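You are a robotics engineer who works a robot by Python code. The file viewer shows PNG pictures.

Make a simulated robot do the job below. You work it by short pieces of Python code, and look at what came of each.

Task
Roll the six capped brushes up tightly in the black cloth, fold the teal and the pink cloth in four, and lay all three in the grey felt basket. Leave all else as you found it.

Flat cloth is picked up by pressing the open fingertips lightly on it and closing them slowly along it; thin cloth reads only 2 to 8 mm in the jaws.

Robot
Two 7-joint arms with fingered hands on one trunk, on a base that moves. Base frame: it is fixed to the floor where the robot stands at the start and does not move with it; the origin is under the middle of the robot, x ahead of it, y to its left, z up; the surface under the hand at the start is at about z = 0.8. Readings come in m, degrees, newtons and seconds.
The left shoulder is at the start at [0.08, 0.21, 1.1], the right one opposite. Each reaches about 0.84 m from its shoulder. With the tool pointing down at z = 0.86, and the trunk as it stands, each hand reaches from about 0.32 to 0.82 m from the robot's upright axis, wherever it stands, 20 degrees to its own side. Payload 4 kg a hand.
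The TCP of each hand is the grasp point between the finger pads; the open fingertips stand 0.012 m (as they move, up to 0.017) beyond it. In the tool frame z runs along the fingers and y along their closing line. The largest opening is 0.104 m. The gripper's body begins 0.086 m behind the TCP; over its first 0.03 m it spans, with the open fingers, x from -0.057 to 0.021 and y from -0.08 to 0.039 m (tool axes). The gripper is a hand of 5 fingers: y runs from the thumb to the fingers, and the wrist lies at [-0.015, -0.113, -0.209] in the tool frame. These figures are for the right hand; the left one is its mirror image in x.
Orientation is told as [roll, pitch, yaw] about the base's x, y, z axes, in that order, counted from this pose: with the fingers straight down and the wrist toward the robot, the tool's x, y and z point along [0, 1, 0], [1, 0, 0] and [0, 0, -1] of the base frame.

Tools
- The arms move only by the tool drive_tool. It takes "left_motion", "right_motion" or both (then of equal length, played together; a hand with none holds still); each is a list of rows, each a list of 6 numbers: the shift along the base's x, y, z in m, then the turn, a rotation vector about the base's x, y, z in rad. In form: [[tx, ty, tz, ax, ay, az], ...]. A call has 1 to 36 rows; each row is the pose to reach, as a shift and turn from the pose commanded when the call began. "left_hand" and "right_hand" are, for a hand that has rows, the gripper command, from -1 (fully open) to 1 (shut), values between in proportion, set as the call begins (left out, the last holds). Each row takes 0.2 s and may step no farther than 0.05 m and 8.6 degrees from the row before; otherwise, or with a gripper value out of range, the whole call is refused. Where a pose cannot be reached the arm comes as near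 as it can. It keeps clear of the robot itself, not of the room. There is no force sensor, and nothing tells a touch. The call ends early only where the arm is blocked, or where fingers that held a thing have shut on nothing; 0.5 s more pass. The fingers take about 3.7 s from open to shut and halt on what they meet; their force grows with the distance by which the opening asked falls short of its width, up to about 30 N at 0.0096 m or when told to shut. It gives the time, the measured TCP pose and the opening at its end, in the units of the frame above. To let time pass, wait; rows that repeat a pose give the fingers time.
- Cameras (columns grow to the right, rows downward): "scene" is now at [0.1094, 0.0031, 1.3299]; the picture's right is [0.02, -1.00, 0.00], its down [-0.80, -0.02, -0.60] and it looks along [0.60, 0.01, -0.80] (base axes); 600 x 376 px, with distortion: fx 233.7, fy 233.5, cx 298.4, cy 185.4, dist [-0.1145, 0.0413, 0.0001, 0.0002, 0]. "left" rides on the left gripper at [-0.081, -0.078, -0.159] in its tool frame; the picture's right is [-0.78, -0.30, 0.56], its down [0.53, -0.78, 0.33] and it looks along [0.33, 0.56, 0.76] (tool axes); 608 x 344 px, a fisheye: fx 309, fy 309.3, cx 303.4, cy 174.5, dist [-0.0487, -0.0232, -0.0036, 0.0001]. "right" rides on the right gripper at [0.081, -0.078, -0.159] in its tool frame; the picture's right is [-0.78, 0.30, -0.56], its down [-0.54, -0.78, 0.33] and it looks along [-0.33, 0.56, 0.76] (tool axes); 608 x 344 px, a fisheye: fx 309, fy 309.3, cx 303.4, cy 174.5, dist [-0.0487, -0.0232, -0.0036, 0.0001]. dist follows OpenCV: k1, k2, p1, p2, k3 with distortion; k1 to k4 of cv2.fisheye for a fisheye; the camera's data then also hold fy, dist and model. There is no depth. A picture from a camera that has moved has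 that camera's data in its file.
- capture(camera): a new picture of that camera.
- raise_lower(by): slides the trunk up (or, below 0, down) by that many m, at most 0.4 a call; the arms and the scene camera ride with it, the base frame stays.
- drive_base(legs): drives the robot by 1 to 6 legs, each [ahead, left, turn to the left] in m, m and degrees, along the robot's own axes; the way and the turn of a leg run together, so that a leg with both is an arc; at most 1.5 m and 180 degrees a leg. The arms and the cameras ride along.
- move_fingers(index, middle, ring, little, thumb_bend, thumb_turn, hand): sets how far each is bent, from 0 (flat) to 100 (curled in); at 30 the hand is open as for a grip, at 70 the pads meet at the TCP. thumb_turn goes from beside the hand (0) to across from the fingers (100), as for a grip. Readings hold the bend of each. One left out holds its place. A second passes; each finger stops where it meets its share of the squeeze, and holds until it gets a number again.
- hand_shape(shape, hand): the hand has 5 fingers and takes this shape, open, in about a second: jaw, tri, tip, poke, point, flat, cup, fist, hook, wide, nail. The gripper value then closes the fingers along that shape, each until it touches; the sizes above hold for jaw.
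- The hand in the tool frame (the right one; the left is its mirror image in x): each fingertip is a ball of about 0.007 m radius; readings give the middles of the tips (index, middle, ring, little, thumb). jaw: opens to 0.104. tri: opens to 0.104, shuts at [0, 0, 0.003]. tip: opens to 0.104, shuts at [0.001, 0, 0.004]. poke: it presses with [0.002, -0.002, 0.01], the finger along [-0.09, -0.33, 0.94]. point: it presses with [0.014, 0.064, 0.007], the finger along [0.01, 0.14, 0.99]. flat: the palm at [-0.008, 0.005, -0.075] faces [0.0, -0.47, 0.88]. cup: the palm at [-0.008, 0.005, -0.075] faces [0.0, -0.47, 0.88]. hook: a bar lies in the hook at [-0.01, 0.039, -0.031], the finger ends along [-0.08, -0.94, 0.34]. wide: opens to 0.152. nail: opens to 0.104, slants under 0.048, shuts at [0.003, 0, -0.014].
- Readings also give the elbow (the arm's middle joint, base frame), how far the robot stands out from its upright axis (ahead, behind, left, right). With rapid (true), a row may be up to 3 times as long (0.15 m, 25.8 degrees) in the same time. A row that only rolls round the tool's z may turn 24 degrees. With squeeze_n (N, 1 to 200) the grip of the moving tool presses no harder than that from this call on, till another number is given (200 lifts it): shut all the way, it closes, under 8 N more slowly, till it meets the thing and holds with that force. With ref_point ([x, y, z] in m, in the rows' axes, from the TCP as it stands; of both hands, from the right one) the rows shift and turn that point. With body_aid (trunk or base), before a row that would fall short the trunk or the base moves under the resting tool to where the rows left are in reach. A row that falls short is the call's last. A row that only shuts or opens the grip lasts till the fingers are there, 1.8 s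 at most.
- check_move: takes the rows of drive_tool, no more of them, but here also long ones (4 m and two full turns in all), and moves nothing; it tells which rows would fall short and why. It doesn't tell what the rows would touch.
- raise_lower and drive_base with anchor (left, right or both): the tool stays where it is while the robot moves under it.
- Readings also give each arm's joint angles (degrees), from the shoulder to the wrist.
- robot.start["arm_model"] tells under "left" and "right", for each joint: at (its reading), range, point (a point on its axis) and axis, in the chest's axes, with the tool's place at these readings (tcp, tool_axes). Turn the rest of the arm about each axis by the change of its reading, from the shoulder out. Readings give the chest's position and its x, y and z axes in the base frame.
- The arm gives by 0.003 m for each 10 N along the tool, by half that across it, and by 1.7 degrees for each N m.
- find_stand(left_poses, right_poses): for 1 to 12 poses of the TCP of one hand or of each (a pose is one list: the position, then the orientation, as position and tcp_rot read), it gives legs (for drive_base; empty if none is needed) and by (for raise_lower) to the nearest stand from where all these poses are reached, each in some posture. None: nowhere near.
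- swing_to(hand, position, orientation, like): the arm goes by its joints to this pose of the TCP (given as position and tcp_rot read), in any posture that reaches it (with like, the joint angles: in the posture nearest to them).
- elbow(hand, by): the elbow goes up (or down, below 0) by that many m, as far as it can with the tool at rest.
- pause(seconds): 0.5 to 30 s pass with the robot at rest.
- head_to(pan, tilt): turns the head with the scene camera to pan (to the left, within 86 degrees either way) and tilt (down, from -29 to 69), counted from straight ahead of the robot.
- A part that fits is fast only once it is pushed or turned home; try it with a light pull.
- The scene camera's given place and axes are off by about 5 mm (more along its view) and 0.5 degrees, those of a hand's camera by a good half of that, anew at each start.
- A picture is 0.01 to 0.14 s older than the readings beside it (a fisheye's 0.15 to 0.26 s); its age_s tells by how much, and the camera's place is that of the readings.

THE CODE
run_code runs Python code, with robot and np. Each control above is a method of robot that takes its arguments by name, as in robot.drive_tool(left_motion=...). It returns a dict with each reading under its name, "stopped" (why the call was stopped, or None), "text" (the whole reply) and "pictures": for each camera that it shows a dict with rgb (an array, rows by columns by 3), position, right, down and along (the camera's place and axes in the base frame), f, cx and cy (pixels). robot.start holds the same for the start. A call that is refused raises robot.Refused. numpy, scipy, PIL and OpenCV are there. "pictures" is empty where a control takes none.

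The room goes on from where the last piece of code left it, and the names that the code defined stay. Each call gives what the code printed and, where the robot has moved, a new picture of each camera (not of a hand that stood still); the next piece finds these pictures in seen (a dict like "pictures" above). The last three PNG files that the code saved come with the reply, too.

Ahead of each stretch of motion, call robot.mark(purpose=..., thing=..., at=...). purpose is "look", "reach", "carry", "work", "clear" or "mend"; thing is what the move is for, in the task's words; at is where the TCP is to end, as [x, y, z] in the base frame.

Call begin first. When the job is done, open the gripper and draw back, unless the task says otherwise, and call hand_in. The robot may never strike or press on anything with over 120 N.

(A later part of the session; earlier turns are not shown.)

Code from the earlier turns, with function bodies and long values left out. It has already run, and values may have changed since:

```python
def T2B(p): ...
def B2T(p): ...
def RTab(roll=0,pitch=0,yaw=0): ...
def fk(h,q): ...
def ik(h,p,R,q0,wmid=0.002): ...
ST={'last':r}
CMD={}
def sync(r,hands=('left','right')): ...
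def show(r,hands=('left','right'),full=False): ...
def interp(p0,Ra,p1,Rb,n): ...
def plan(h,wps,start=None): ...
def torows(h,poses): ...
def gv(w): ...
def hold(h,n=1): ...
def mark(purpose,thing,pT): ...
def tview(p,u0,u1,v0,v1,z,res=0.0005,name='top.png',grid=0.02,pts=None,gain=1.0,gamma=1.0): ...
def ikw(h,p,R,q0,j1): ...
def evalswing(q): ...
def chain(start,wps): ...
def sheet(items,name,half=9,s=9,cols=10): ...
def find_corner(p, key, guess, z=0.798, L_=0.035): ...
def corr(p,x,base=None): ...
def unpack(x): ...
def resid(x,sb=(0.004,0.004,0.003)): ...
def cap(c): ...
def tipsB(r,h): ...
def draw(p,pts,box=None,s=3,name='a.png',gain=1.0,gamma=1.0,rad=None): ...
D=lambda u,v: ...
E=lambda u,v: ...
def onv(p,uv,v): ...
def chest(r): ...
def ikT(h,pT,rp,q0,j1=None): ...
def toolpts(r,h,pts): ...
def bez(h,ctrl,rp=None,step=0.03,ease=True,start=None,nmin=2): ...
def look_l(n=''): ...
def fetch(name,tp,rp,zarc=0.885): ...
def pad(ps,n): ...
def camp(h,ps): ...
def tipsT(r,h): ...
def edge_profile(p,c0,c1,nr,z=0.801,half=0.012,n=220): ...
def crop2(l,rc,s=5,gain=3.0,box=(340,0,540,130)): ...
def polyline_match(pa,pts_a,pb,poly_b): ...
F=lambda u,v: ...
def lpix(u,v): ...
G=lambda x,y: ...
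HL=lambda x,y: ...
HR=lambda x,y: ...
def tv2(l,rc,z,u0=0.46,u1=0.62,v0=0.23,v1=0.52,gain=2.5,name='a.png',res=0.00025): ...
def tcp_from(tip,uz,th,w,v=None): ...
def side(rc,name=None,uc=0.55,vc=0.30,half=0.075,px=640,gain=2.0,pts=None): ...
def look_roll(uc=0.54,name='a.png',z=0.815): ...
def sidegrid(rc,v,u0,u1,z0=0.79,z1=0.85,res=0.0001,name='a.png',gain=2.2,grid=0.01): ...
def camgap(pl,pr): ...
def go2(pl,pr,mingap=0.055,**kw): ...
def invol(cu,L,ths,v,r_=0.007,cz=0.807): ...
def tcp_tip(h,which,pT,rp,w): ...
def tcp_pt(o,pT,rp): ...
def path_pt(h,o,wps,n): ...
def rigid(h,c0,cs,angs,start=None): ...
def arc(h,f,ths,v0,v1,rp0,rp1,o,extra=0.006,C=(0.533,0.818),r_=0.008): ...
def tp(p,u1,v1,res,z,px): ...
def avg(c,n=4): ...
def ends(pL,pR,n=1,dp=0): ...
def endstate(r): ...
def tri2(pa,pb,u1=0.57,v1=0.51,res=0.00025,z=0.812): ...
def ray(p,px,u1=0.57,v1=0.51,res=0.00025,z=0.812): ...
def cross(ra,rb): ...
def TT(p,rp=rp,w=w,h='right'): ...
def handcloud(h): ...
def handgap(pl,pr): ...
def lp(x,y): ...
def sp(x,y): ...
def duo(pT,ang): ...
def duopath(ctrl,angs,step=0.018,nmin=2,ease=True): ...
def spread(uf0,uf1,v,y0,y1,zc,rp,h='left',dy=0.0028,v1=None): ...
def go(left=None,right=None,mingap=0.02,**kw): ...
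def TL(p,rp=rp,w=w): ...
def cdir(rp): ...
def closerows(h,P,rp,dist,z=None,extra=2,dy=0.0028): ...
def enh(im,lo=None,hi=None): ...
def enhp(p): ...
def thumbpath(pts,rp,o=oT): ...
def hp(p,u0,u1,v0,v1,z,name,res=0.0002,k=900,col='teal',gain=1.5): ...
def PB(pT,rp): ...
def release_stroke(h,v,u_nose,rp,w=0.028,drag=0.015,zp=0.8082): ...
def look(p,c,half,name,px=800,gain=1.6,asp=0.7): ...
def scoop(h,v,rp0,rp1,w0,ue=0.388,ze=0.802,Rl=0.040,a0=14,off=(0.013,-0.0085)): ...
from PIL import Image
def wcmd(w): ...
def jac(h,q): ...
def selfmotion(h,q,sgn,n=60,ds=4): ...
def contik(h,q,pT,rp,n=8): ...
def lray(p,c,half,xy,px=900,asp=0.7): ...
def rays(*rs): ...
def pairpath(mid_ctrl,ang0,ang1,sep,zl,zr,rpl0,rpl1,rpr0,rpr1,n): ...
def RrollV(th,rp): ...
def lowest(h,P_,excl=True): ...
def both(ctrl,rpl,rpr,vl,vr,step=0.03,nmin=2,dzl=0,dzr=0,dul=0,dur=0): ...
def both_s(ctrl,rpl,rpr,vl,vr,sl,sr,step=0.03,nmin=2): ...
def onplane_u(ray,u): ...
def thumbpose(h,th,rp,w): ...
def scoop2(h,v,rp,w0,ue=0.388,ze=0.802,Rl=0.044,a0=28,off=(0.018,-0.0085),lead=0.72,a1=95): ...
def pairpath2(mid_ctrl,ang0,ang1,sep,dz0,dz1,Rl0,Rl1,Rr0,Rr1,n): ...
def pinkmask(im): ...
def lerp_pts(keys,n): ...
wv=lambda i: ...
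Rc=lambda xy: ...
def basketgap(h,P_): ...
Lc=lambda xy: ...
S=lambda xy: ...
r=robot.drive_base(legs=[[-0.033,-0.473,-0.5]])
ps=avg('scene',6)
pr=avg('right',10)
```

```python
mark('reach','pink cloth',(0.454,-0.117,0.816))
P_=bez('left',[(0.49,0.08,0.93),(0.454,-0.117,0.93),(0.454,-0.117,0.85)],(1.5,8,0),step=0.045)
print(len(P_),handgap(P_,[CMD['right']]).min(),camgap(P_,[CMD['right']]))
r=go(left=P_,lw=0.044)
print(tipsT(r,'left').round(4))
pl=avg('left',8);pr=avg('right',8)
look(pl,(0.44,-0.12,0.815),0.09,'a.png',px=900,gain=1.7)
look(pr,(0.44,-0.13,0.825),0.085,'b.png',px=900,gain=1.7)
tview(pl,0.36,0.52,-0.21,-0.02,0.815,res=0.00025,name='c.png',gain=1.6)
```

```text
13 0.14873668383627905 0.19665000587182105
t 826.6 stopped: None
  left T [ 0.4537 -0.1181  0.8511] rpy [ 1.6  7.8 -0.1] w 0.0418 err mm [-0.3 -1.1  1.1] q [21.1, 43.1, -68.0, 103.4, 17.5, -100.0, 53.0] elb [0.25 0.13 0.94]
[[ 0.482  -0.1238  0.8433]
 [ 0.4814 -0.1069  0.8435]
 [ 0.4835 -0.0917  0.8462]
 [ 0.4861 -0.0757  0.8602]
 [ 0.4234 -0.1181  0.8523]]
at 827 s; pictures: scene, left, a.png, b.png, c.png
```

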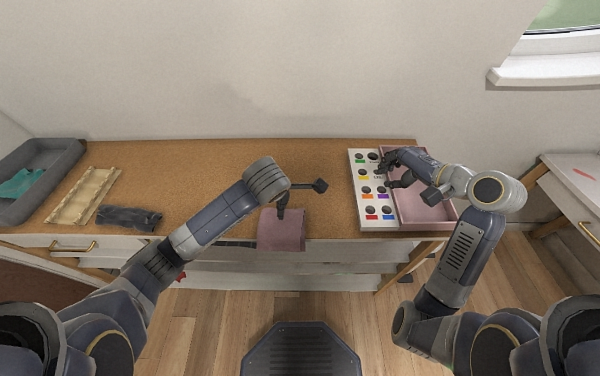

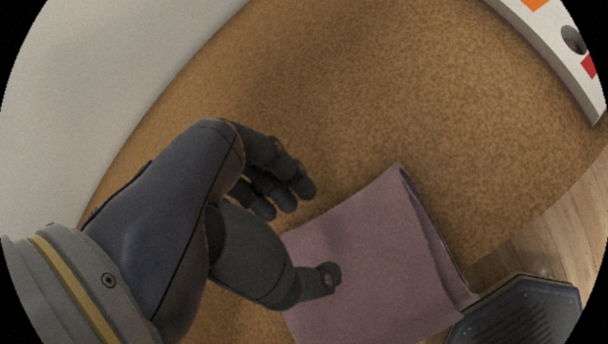

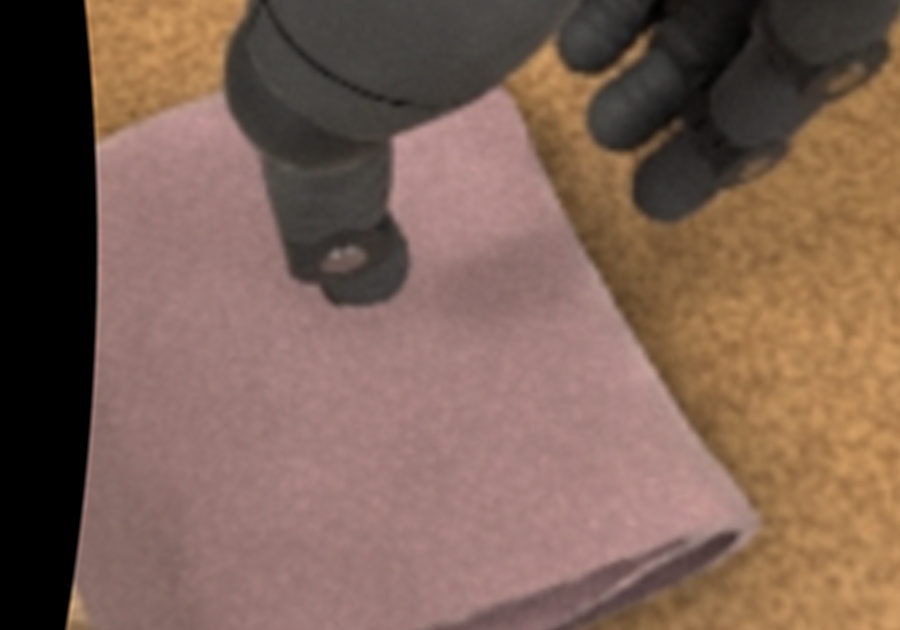

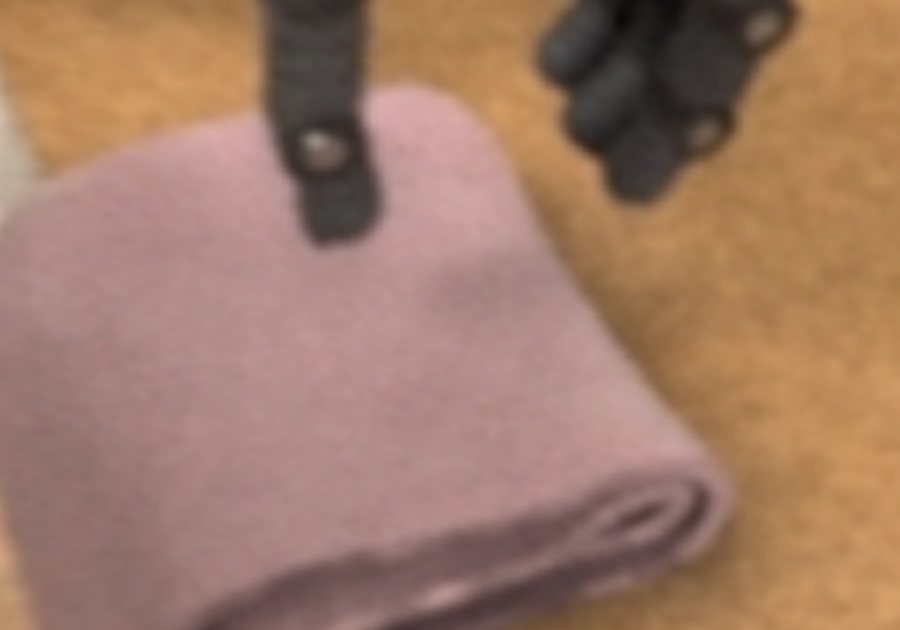

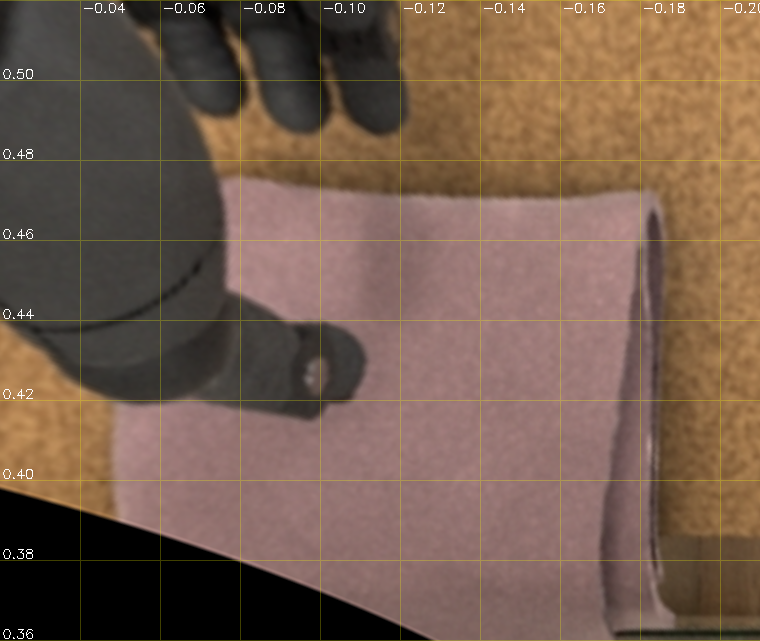

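```python
P_=plan('left',[((0.457,-0.117,0.826),None,0.013),((0.457,-0.117,0.8148),None,0.006)])
r=go(left=P_)
print(tipsT(r,'left').round(4))
pl=avg('left',8);pr=avg('right',8)
look(pl,(0.45,-0.125,0.815),0.07,'a.png',px=900,gain=1.8)
look(pr,(0.45,-0.14,0.815),0.07,'b.png',px=900,gain=1.7)
```

```text
t 827.8 stopped: None
  left T [ 0.4569 -0.1179  0.817 ] rpy [ 1.7  8.2 -0.1] w 0.0422 err mm [-0.1 -0.9  2.2] q [23.4, 40.1, -71.7, 100.1, 15.2, -94.3, 52.9] elb [0.24 0.14 0.93]
[[ 0.4851 -0.1236  0.809 ]
 [ 0.4846 -0.1067  0.8092]
 [ 0.4867 -0.0915  0.812 ]
 [ 0.4894 -0.0756  0.8259]
 [ 0.4266 -0.1179  0.8184]]
at 828 s; pictures: scene, left, a.png, b.png
```

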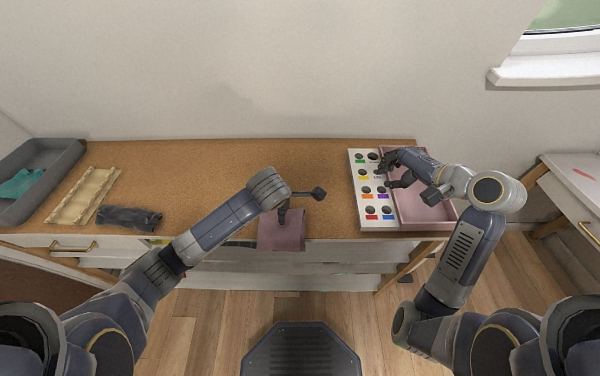

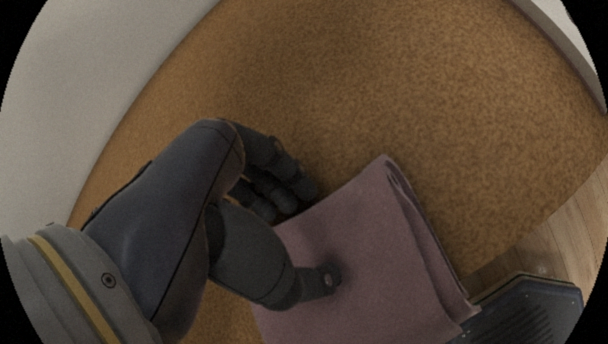

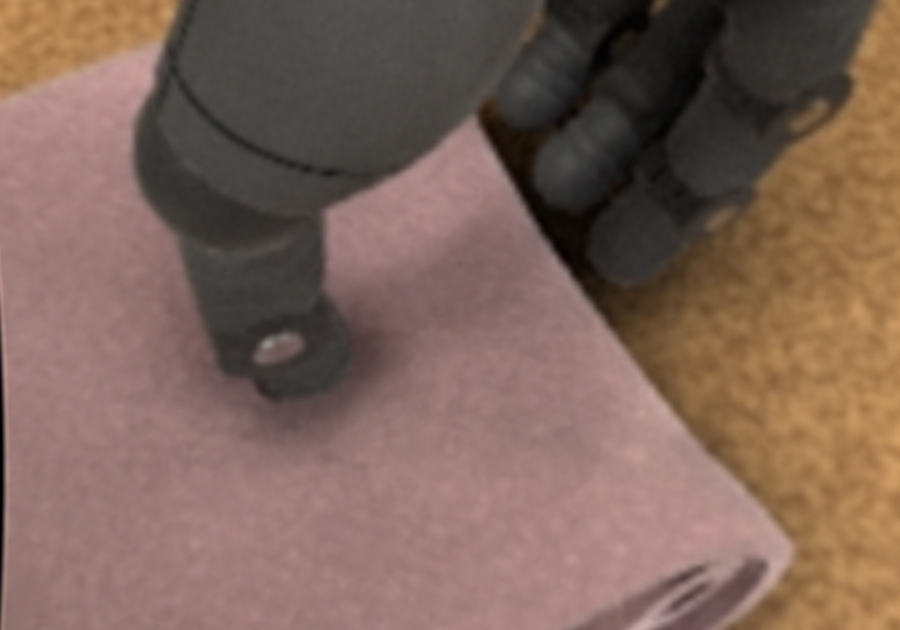

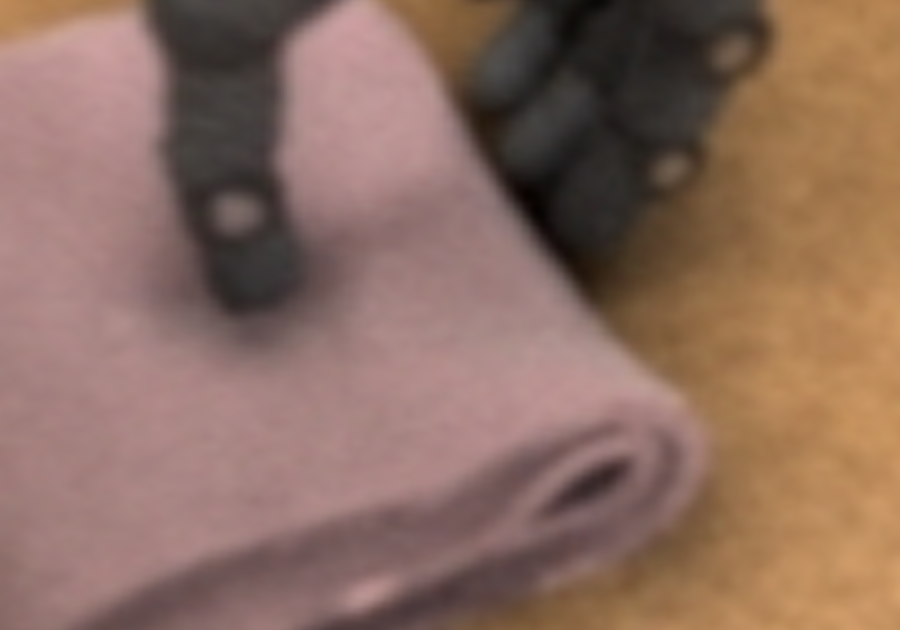

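```python
th=(0.4275,-0.117,0.8168)
rows=[thumbpose('left',th,(1.5,p,0),w) for w,p in [(0.035,9.6),(0.029,10.7),(0.023,12.2),(0.018,13.8),(0.012,15),(0.008,15.5),(0.007,15.5),(0.007,15.5)]]
r=go(left=rows,lw=0.0,squeeze_n=12)
print(tipsT(r,'left').round(4),r['left_bend'])
pl=avg('left',8);pr=avg('right',8)
look(pl,(0.44,-0.125,0.82),0.07,'a.png',px=900,gain=1.8)
look(pr,(0.44,-0.14,0.82),0.08,'b.png',px=900,gain=1.7)
```

```text
t 829.8 stopped: None
  left T [ 0.4406 -0.1183  0.8185] rpy [ 1.8 15.3  0. ] w 0.0 err mm [ 1.2 -1.3  1.9] q [21.0, 41.5, -68.0, 98.4, 21.7, -99.4, 51.9] elb [0.25 0.13 0.93]
[[ 0.4447 -0.124   0.8119]
 [ 0.4459 -0.1071  0.8115]
 [ 0.4416 -0.0903  0.818 ]
 [ 0.4463 -0.0755  0.8309]
 [ 0.4241 -0.1172  0.8182]] [66.0, 69.0, 71.0, 72.0, 70.0, 100.0]
at 830 s; pictures: scene, left, a.png, b.png
```

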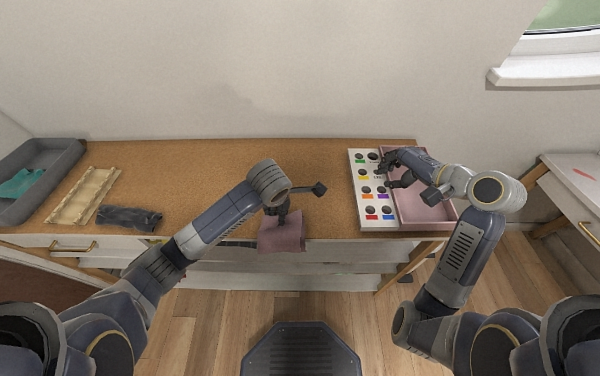

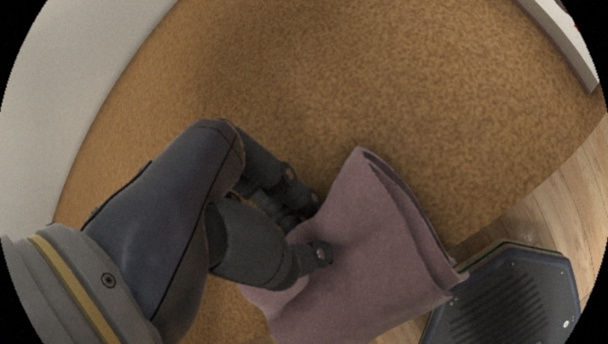

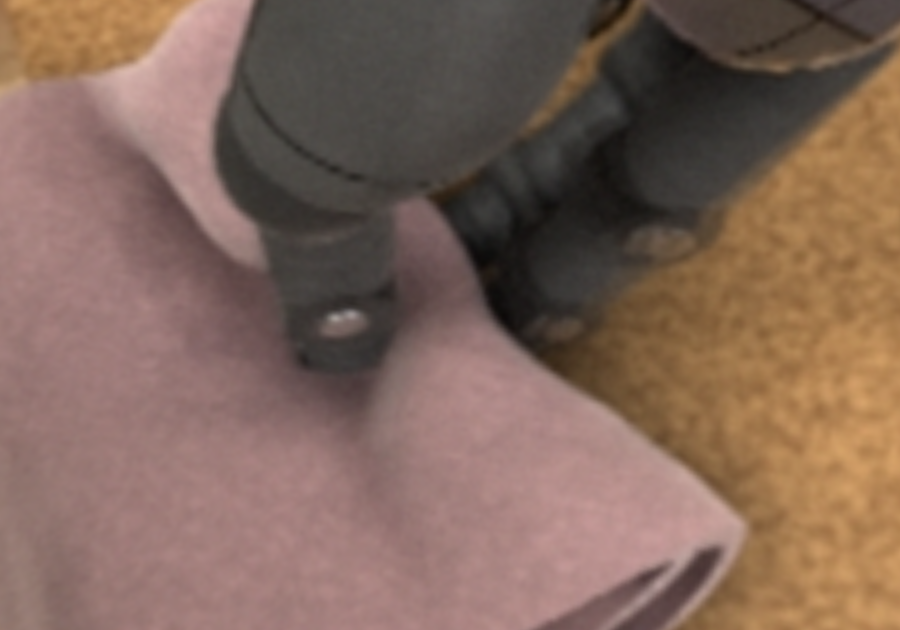

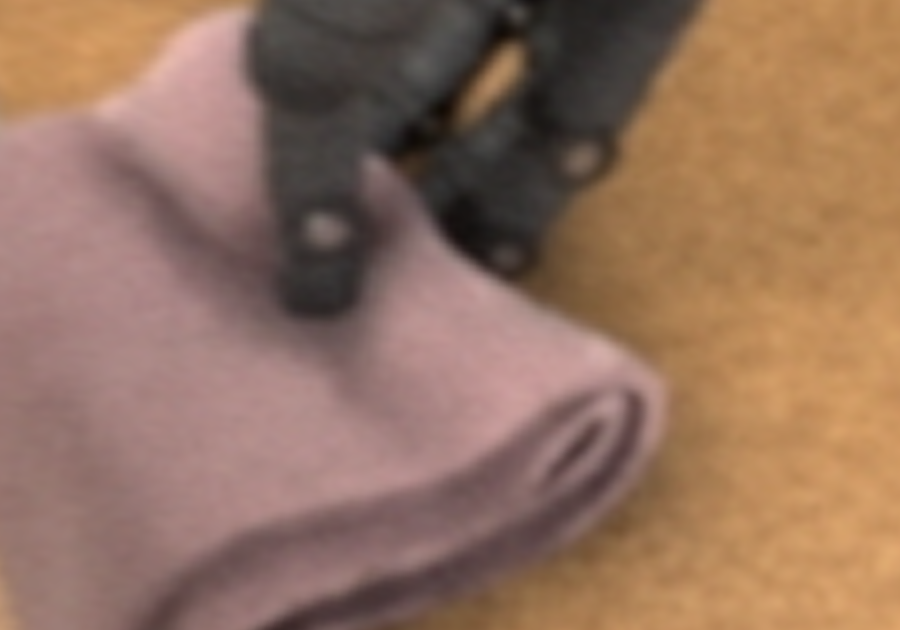

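```python
mark('carry','pink cloth',(0.47,-0.09,0.965))
P_=bez('left',[(0.443,-0.117,0.84),(0.455,-0.117,0.875)],(1,6,0),step=0.018)
r=go(left=P_)
print(tipsT(r,'left').round(4),r['left_bend'])
pl=avg('left',8);pr=avg('right',8);ps=avg('scene',4)
look(pl,(0.44,-0.125,0.84),0.1,'a.png',px=900,gain=1.8)
look(pr,(0.43,-0.13,0.84),0.10,'b.png',px=900,gain=1.7)
look(ps,(0.43,-0.12,0.84),0.12,'c.png',px=900,gain=1.2)
```

```text
t 831.7 stopped: None
  left T [ 0.4546 -0.118   0.8764] rpy [1.1 6.1 0. ] w 0.0 err mm [-0.4 -1.   1.4] q [20.5, 45.9, -66.5, 105.9, 19.1, -102.6, 54.2] elb [0.27 0.13 0.95]
[[ 0.4616 -0.125   0.8693]
 [ 0.4621 -0.1067  0.8697]
 [ 0.4556 -0.09    0.8757]
 [ 0.4581 -0.0751  0.889 ]
 [ 0.4411 -0.1178  0.874 ]] [66.0, 68.0, 71.0, 72.0, 70.0, 100.0]
at 832 s; pictures: scene, left, a.png, b.png, c.png
```

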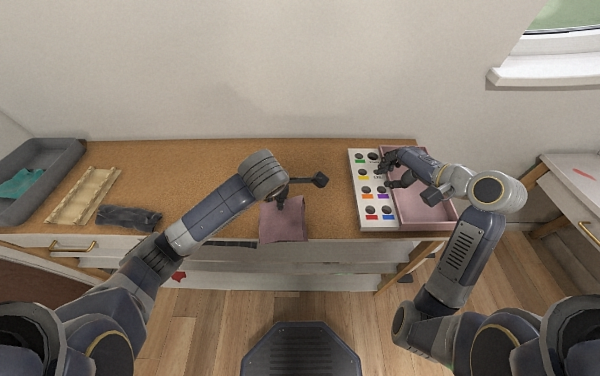

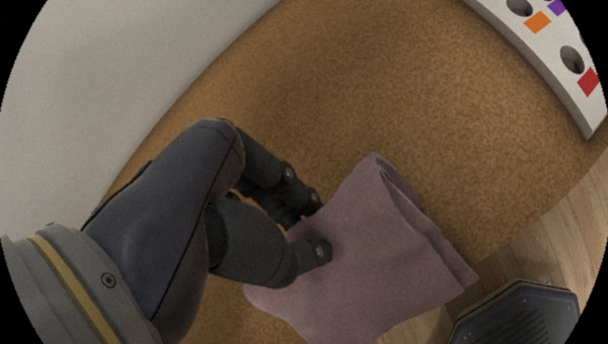

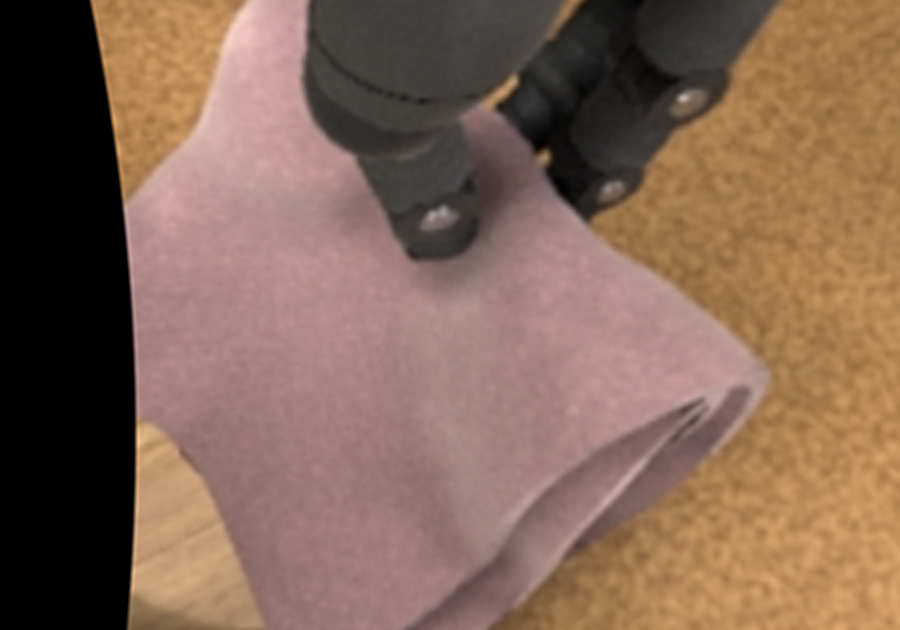

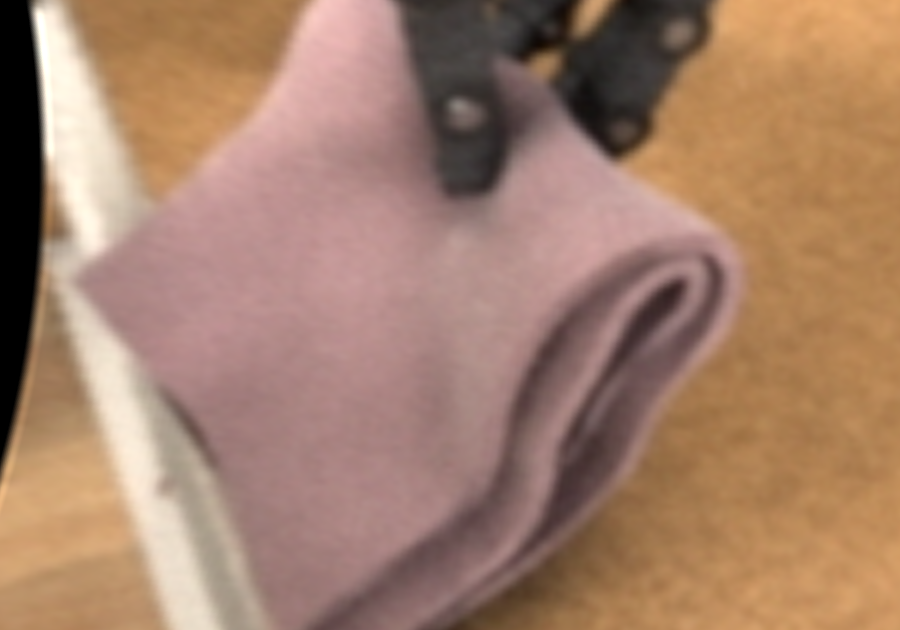

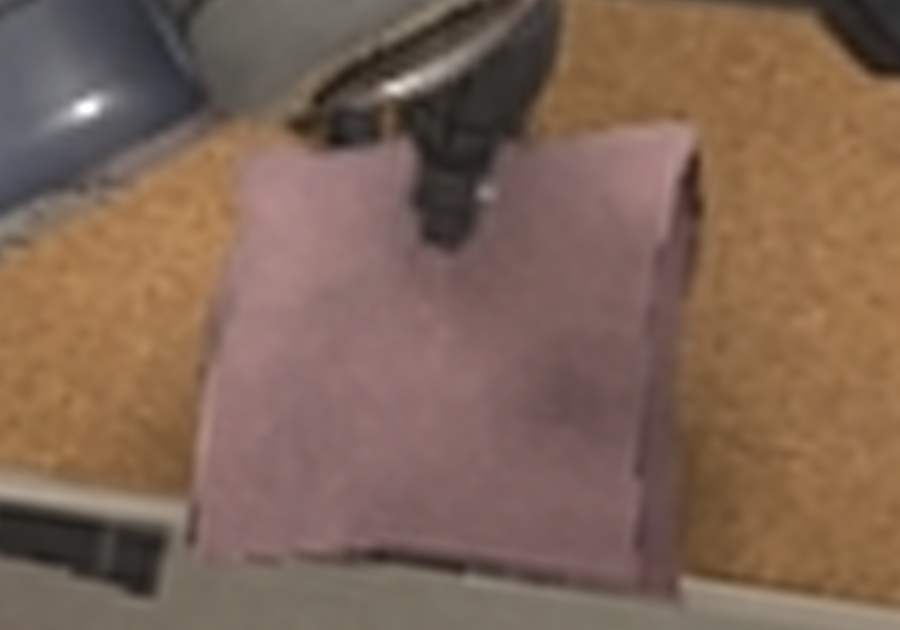

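```python
P_=bez('left',[(0.48,-0.117,0.96),(0.50,-0.10,1.0),(0.51,0.08,1.0),(0.52,0.28,1.0)],(0,-8,0),step=0.036)
print(len(P_),[B2T(p).round(3) for p,R in P_][:8])
c=go(left=P_,check=True)
r=go(left=P_)
print(tipsT(r,'left').round(4),r['left_bend'],r['stands out'])
pl=avg('left',8);ps=avg('scene',4)
look(pl,(0.515,0.28,0.95),0.11,'a.png',px=900,gain=1.8)
look(ps,(0.515,0.28,0.95),0.12,'c.png',px=900,gain=1.3)
```

```text
18 [array([ 0.459, -0.117,  0.888]), array([ 0.464, -0.116,  0.904]), array([ 0.471, -0.112,  0.925]), array([ 0.479, -0.101,  0.946]), array([ 0.487, -0.081,  0.964]), array([ 0.493, -0.054,  0.977]), array([ 0.498, -0.023,  0.985]), array([0.502, 0.01 , 0.991])]
18 rows every row is in reach
left fingertips at the last pose, as now bent (base frame): [[0.559, 0.204, 0.996], [0.561, 0.222, 0.996], [0.555, 0.24, 1.0], [0.556, 0.255, 1.013], [0.539, 0.214, 0.995]]
t 836.7 stopped: None
  left T [0.5204 0.2784 1.0009] rpy [ 0.2 -7.9 -0.1] w 0.0 err mm [ 0.4 -1.6  0.9] q [64.4, 56.0, -36.1, 90.9, 49.5, -88.2, -8.4] elb [0.17 0.26 0.98]
[[0.5305 0.2716 0.9956]
 [0.5298 0.2901 0.997 ]
 [0.5217 0.3064 1.0001]
 [0.521  0.3215 1.0133]
 [0.5079 0.2785 0.9953]] [65.0, 67.0, 71.0, 72.0, 70.0, 100.0] [0.57, 0.27, 0.51, 0.38]
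at 837 s; pictures: scene, left, a.png, c.png
```

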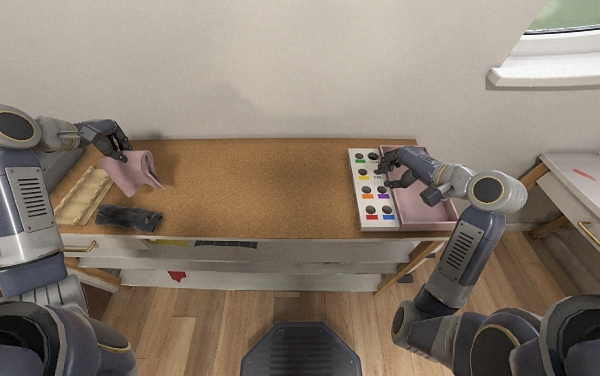

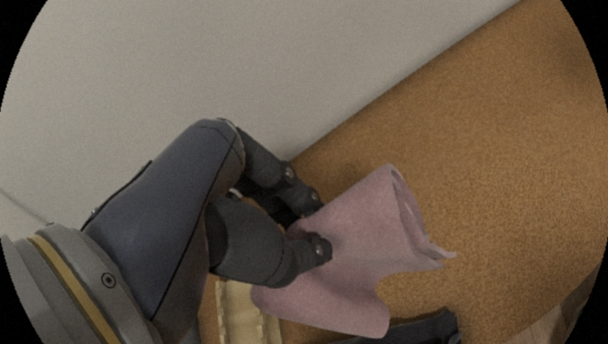

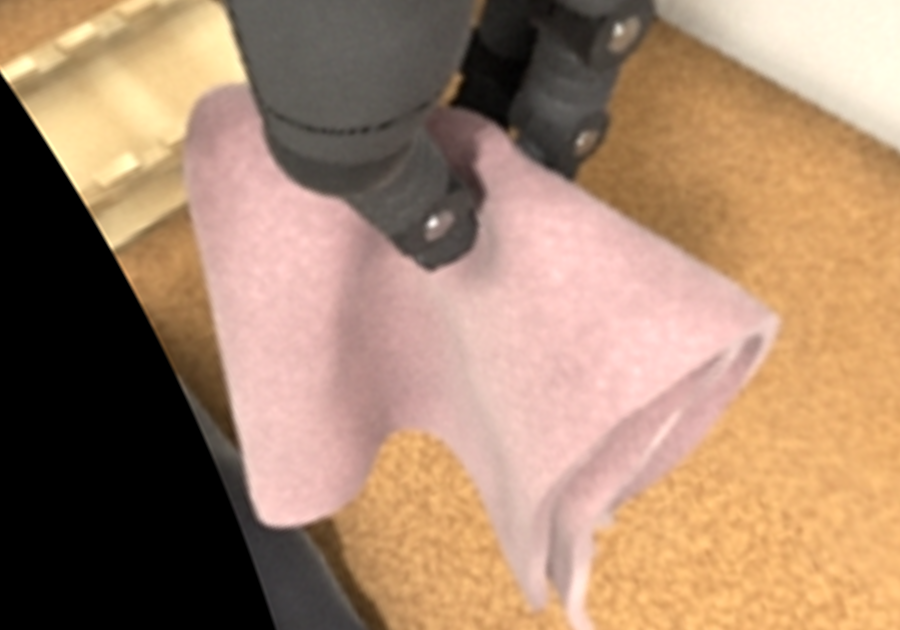

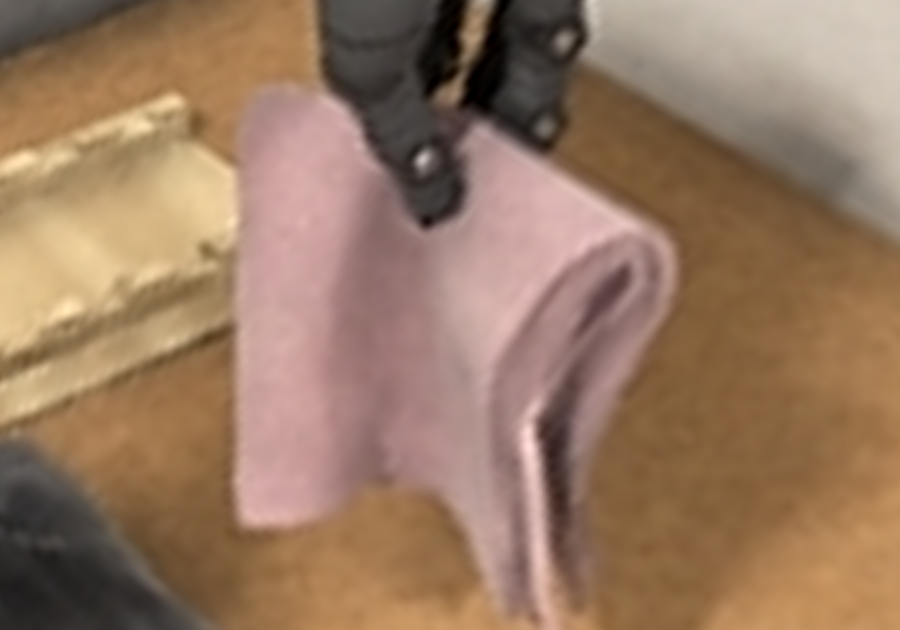

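```python
mark('carry','pink cloth',(0.595,0.745,1.0))
r=robot.drive_base(legs=[[0.074,0.467,0]]);sync(r);show(r)
r=robot.head_to(pan=40,tilt=48);sync(r);ST['last']=r
cp=np.array(r['chest position']);cR=np.array(r['chest axes']).T
print(B2T(np.array(r['robot x, y, heading'][:2]+[0])),r['robot x, y, heading'][2]+7,r['stands out'])
ps=avg('scene',6);pl=avg('left',8)
tview(ps,0.38,0.82,0.62,0.94,0.857,res=0.0005,name='a.png',gain=1.5)
tview(pl,0.45,0.82,0.62,0.94,0.857,res=0.0005,name='b.png',gain=1.8)
look(ps,(0.61,0.76,0.88),0.19,'c.png',px=900,gain=1.5)
```

```text
t 840.4 stopped: None
  left T [0.5859 0.7472 1.0004] rpy [ 0.1 -7.9  0.4] w 0.0 err mm [0. 0. 0.] q [64.4, 56.0, -36.1, 90.9, 49.5, -88.2, -8.4] elb [0.23 0.73 0.98]
  right T [0.5436 0.0908 0.96  ] rpy [ 12.  -22.   18.1] w 0.0201 err mm [0. 0. 0.] q [23.0, 18.5, 2.4, 119.2, 43.9, -91.7, -20.4] elb [0.22 0.06 0.87]
[0.0668 0.2957 0.    ] 0.5999999999999996 [0.57, 0.27, 0.51, 0.38]
at 842 s; pictures: scene, right, left, a.png, b.png, c.png
```

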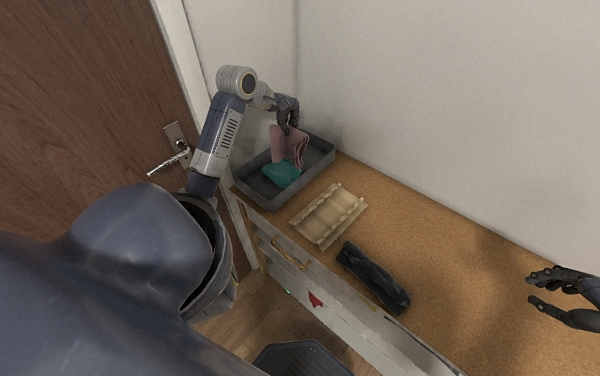

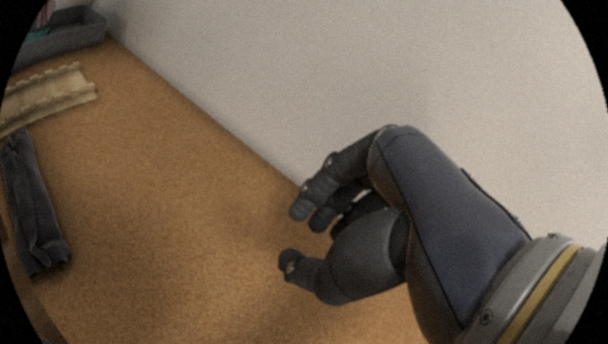

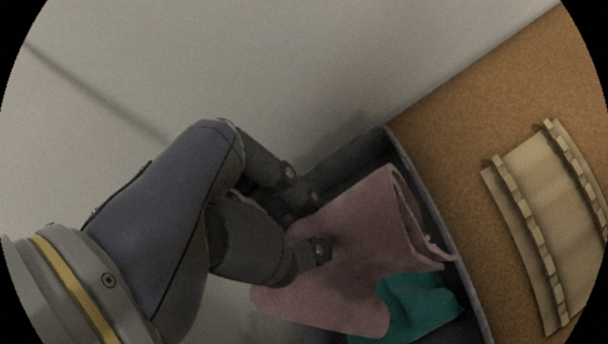

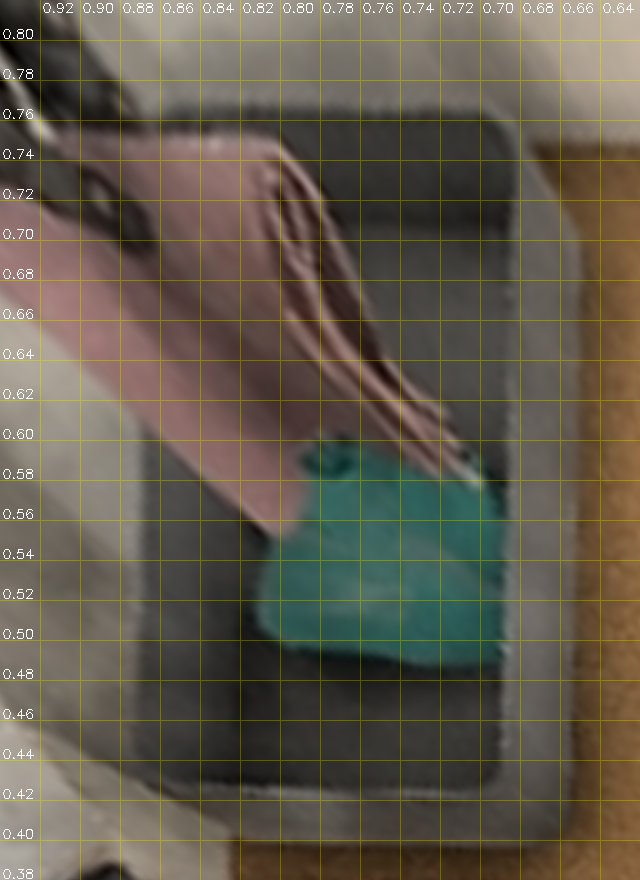

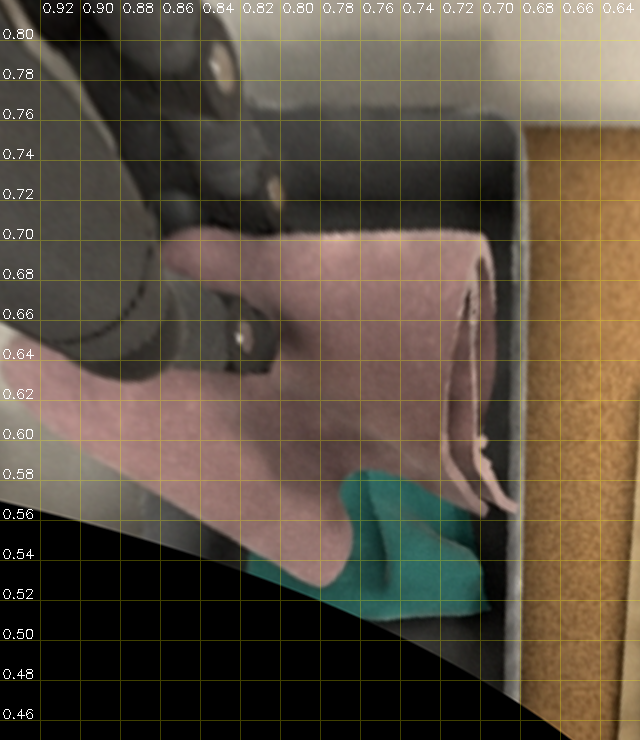

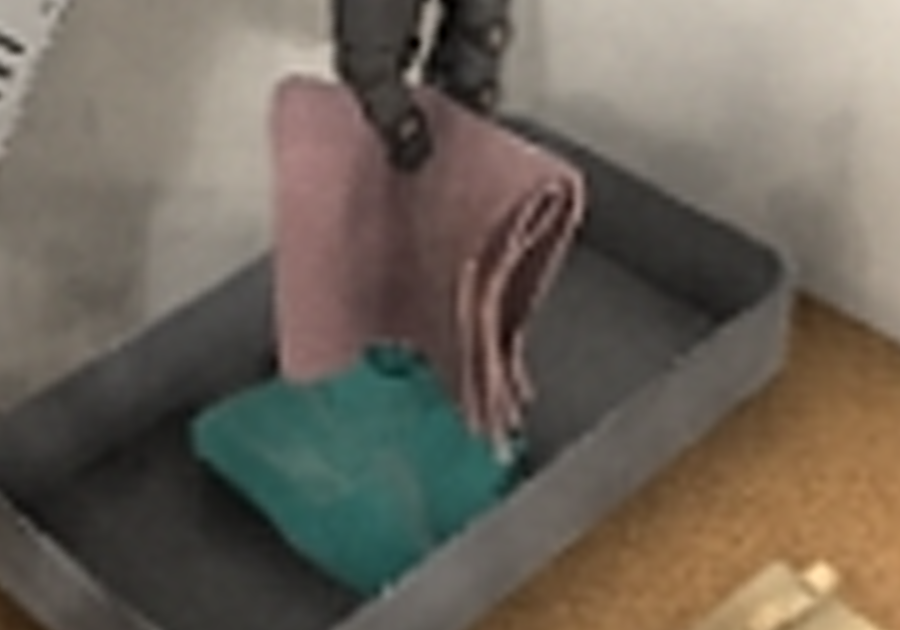

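```python
cz=(0.61,0.76,0.88)
def pray(p,pt):
    o=p['position'];d=T2B(pt)-o;return o,d/np.linalg.norm(d)
print('crease corner',rays(lray(ps,cz,0.19,(292,378)),pray(pl,(0.529,0.80,0.857))))
print('free corner',rays(lray(ps,cz,0.19,(503,458)),pray(pl,(0.566,0.703,0.857))))
mark('carry','pink cloth',(0.715,0.788,0.830))
P_=bez('left',[(0.588,0.785,0.985),(0.592,0.790,0.945),(0.64,0.789,0.925),(0.682,0.788,0.885)],(0,-6,0),step=0.024)
print([B2T(p).round(3) for p,R in P_]);print(basketgap('left',P_)[-1])
c=go(left=P_+bez('left',[(0.70,0.788,0.865),(0.715,0.788,0.83)],(0,-8,0),step=0.02,start=P_[-1]),check=True)
```

```text
crease corner (array([0.5271, 0.7774, 0.892 ]), [0.0065, 0.0065])
free corner (array([0.567 , 0.6983, 0.8672]), [0.005, 0.005])
[array([0.587, 0.755, 0.996]), array([0.588, 0.767, 0.987]), array([0.593, 0.777, 0.973]), array([0.603, 0.784, 0.957]), array([0.617, 0.787, 0.94 ]), array([0.633, 0.788, 0.926]), array([0.649, 0.789, 0.912]), array([0.664, 0.788, 0.901]), array([0.675, 0.788, 0.892]), array([0.682, 0.788, 0.885])]
(0.045, 0.874, 0.85)
15 rows every row is in reach
left fingertips at the last pose, as now bent (base frame): [[0.816, 0.686, 0.825], [0.818, 0.704, 0.825], [0.811, 0.721, 0.829], [0.812, 0.736, 0.842], [0.794, 0.695, 0.824]]
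at 842 s; pictures: scene
```

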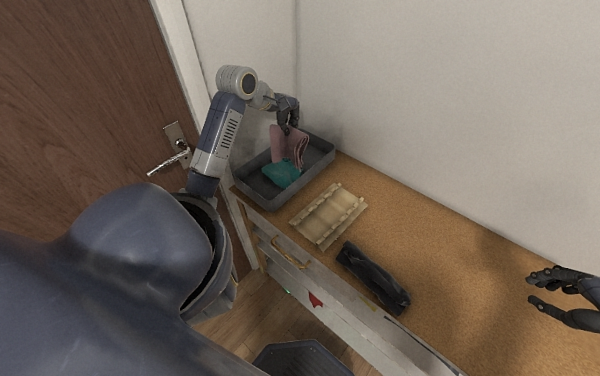

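```python
P_=bez('left',[(0.588,0.792,1.002),(0.60,0.793,0.968),(0.645,0.790,0.937),(0.685,0.789,0.888)],(0,-6,0),step=0.022)
r=go(left=P_)
print(r['stands out'],r['left_bend'])
ps=avg('scene',6);pl=avg('left',8)
look(pl,(0.655,0.785,0.85),0.11,'a.png',px=900,gain=1.9)
look(ps,(0.63,0.785,0.84),0.16,'c.png',px=900,gain=1.5)
```

```text
t 844.5 stopped: None
  left T [0.6852 0.7892 0.8881] rpy [-0.1 -6.   0.1] w 0.0 err mm [0.2 0.2 0.1] q [52.3, 57.3, -36.3, 57.5, 47.3, -66.1, -22.6] elb [0.28 0.71 0.98]
[0.67, 0.27, 0.55, 0.38] [65.0, 67.0, 71.0, 72.0, 70.0, 100.0]
at 845 s; pictures: scene, left, a.png, c.png
```

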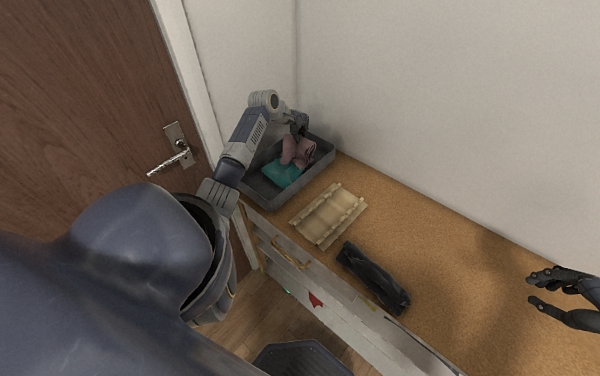

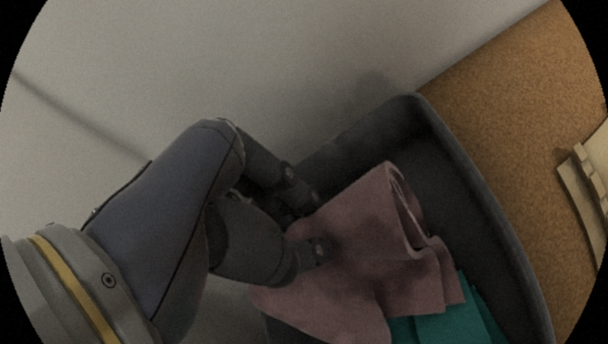

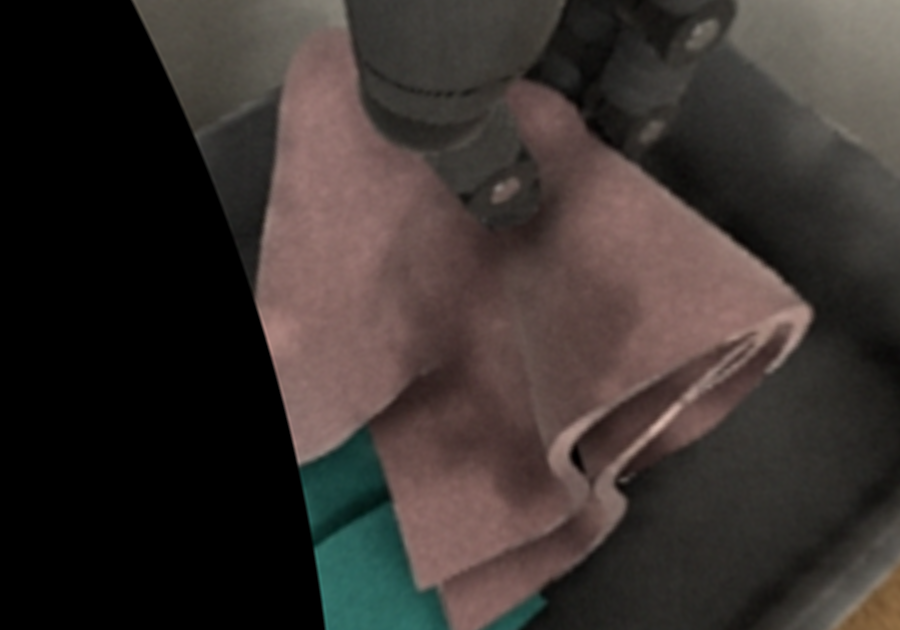

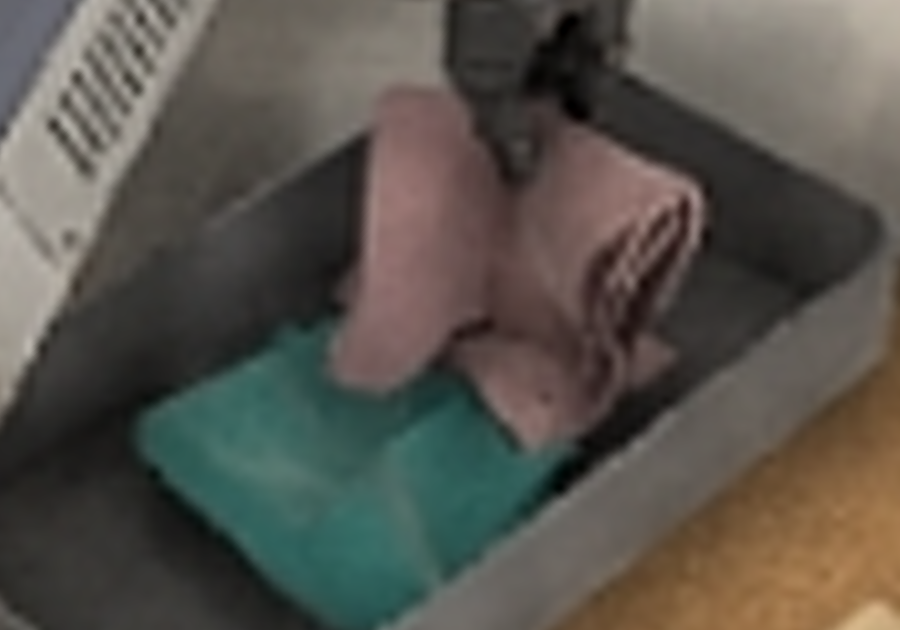

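```python
ps=avg('scene',16);pr=avg('right',10)
im=look(ps,(0.655,0.765,0.835),0.085,None,px=900,gain=1.5)
Image.fromarray(np.clip((im.astype(float)-30)*1.5,0,255).astype(np.uint8)).save('a.png')
look(pr,(0.655,0.765,0.85),0.12,'b.png',px=900,gain=2.0)
```

```text
at 845 s; pictures: a.png, b.png
```

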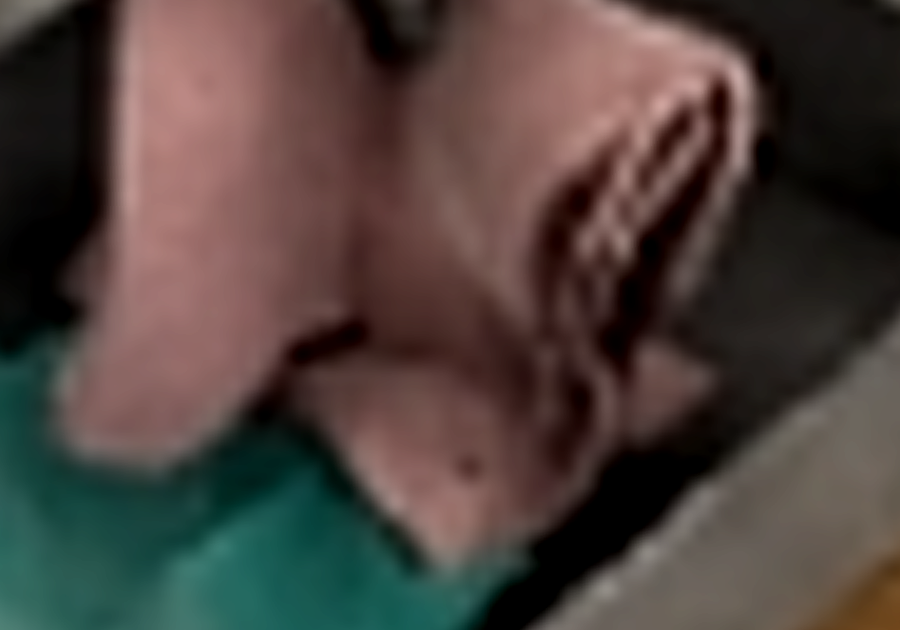

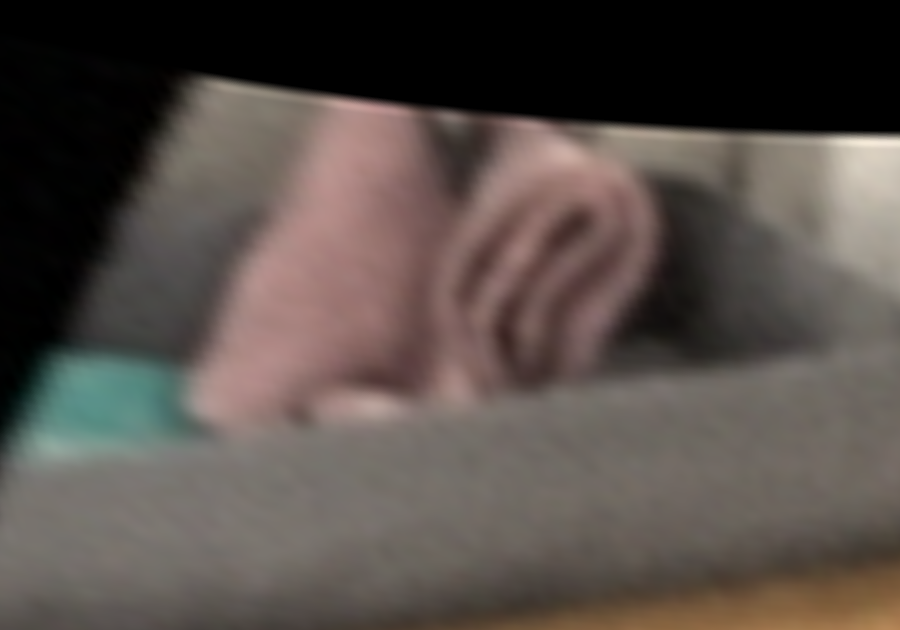

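```python
mark('mend','pink cloth',(0.59,0.789,0.965))
P_=bez('left',[(0.665,0.789,0.94),(0.63,0.789,0.972),(0.59,0.789,0.968)],(0,22,0),step=0.026)
c=go(left=P_,check=True)
r=go(left=P_)
print(r['stands out'],r['left_bend'])
ps=avg('scene',8);pl=avg('left',8);pr=avg('right',8)
cz=(0.565,0.785,0.88)
look(pl,cz,0.11,'a.png',px=900,gain=1.9)
look(pr,cz,0.13,'b.png',px=900,gain=2.0)
look(ps,cz,0.15,'c.png',px=900,gain=1.5)
```

```text
7 rows every row is in reach
left fingertips at the last pose, as now bent (base frame): [[0.688, 0.702, 0.959], [0.69, 0.721, 0.959], [0.687, 0.738, 0.967], [0.694, 0.752, 0.979], [0.669, 0.712, 0.969]]
t 846.4 stopped: None
  left T [0.5901 0.7893 0.9681] rpy [-0.1 21.8  0. ] w 0.0 err mm [0.1 0.3 0.1] q [52.4, 73.8, -40.7, 55.2, 48.6, -101.3, -15.0] elb [0.3  0.74 1.06]
[0.6, 0.27, 0.55, 0.38] [67.0, 69.0, 72.0, 72.0, 70.0, 100.0]
at 848 s; pictures: scene, left, a.png, b.png, c.png
```

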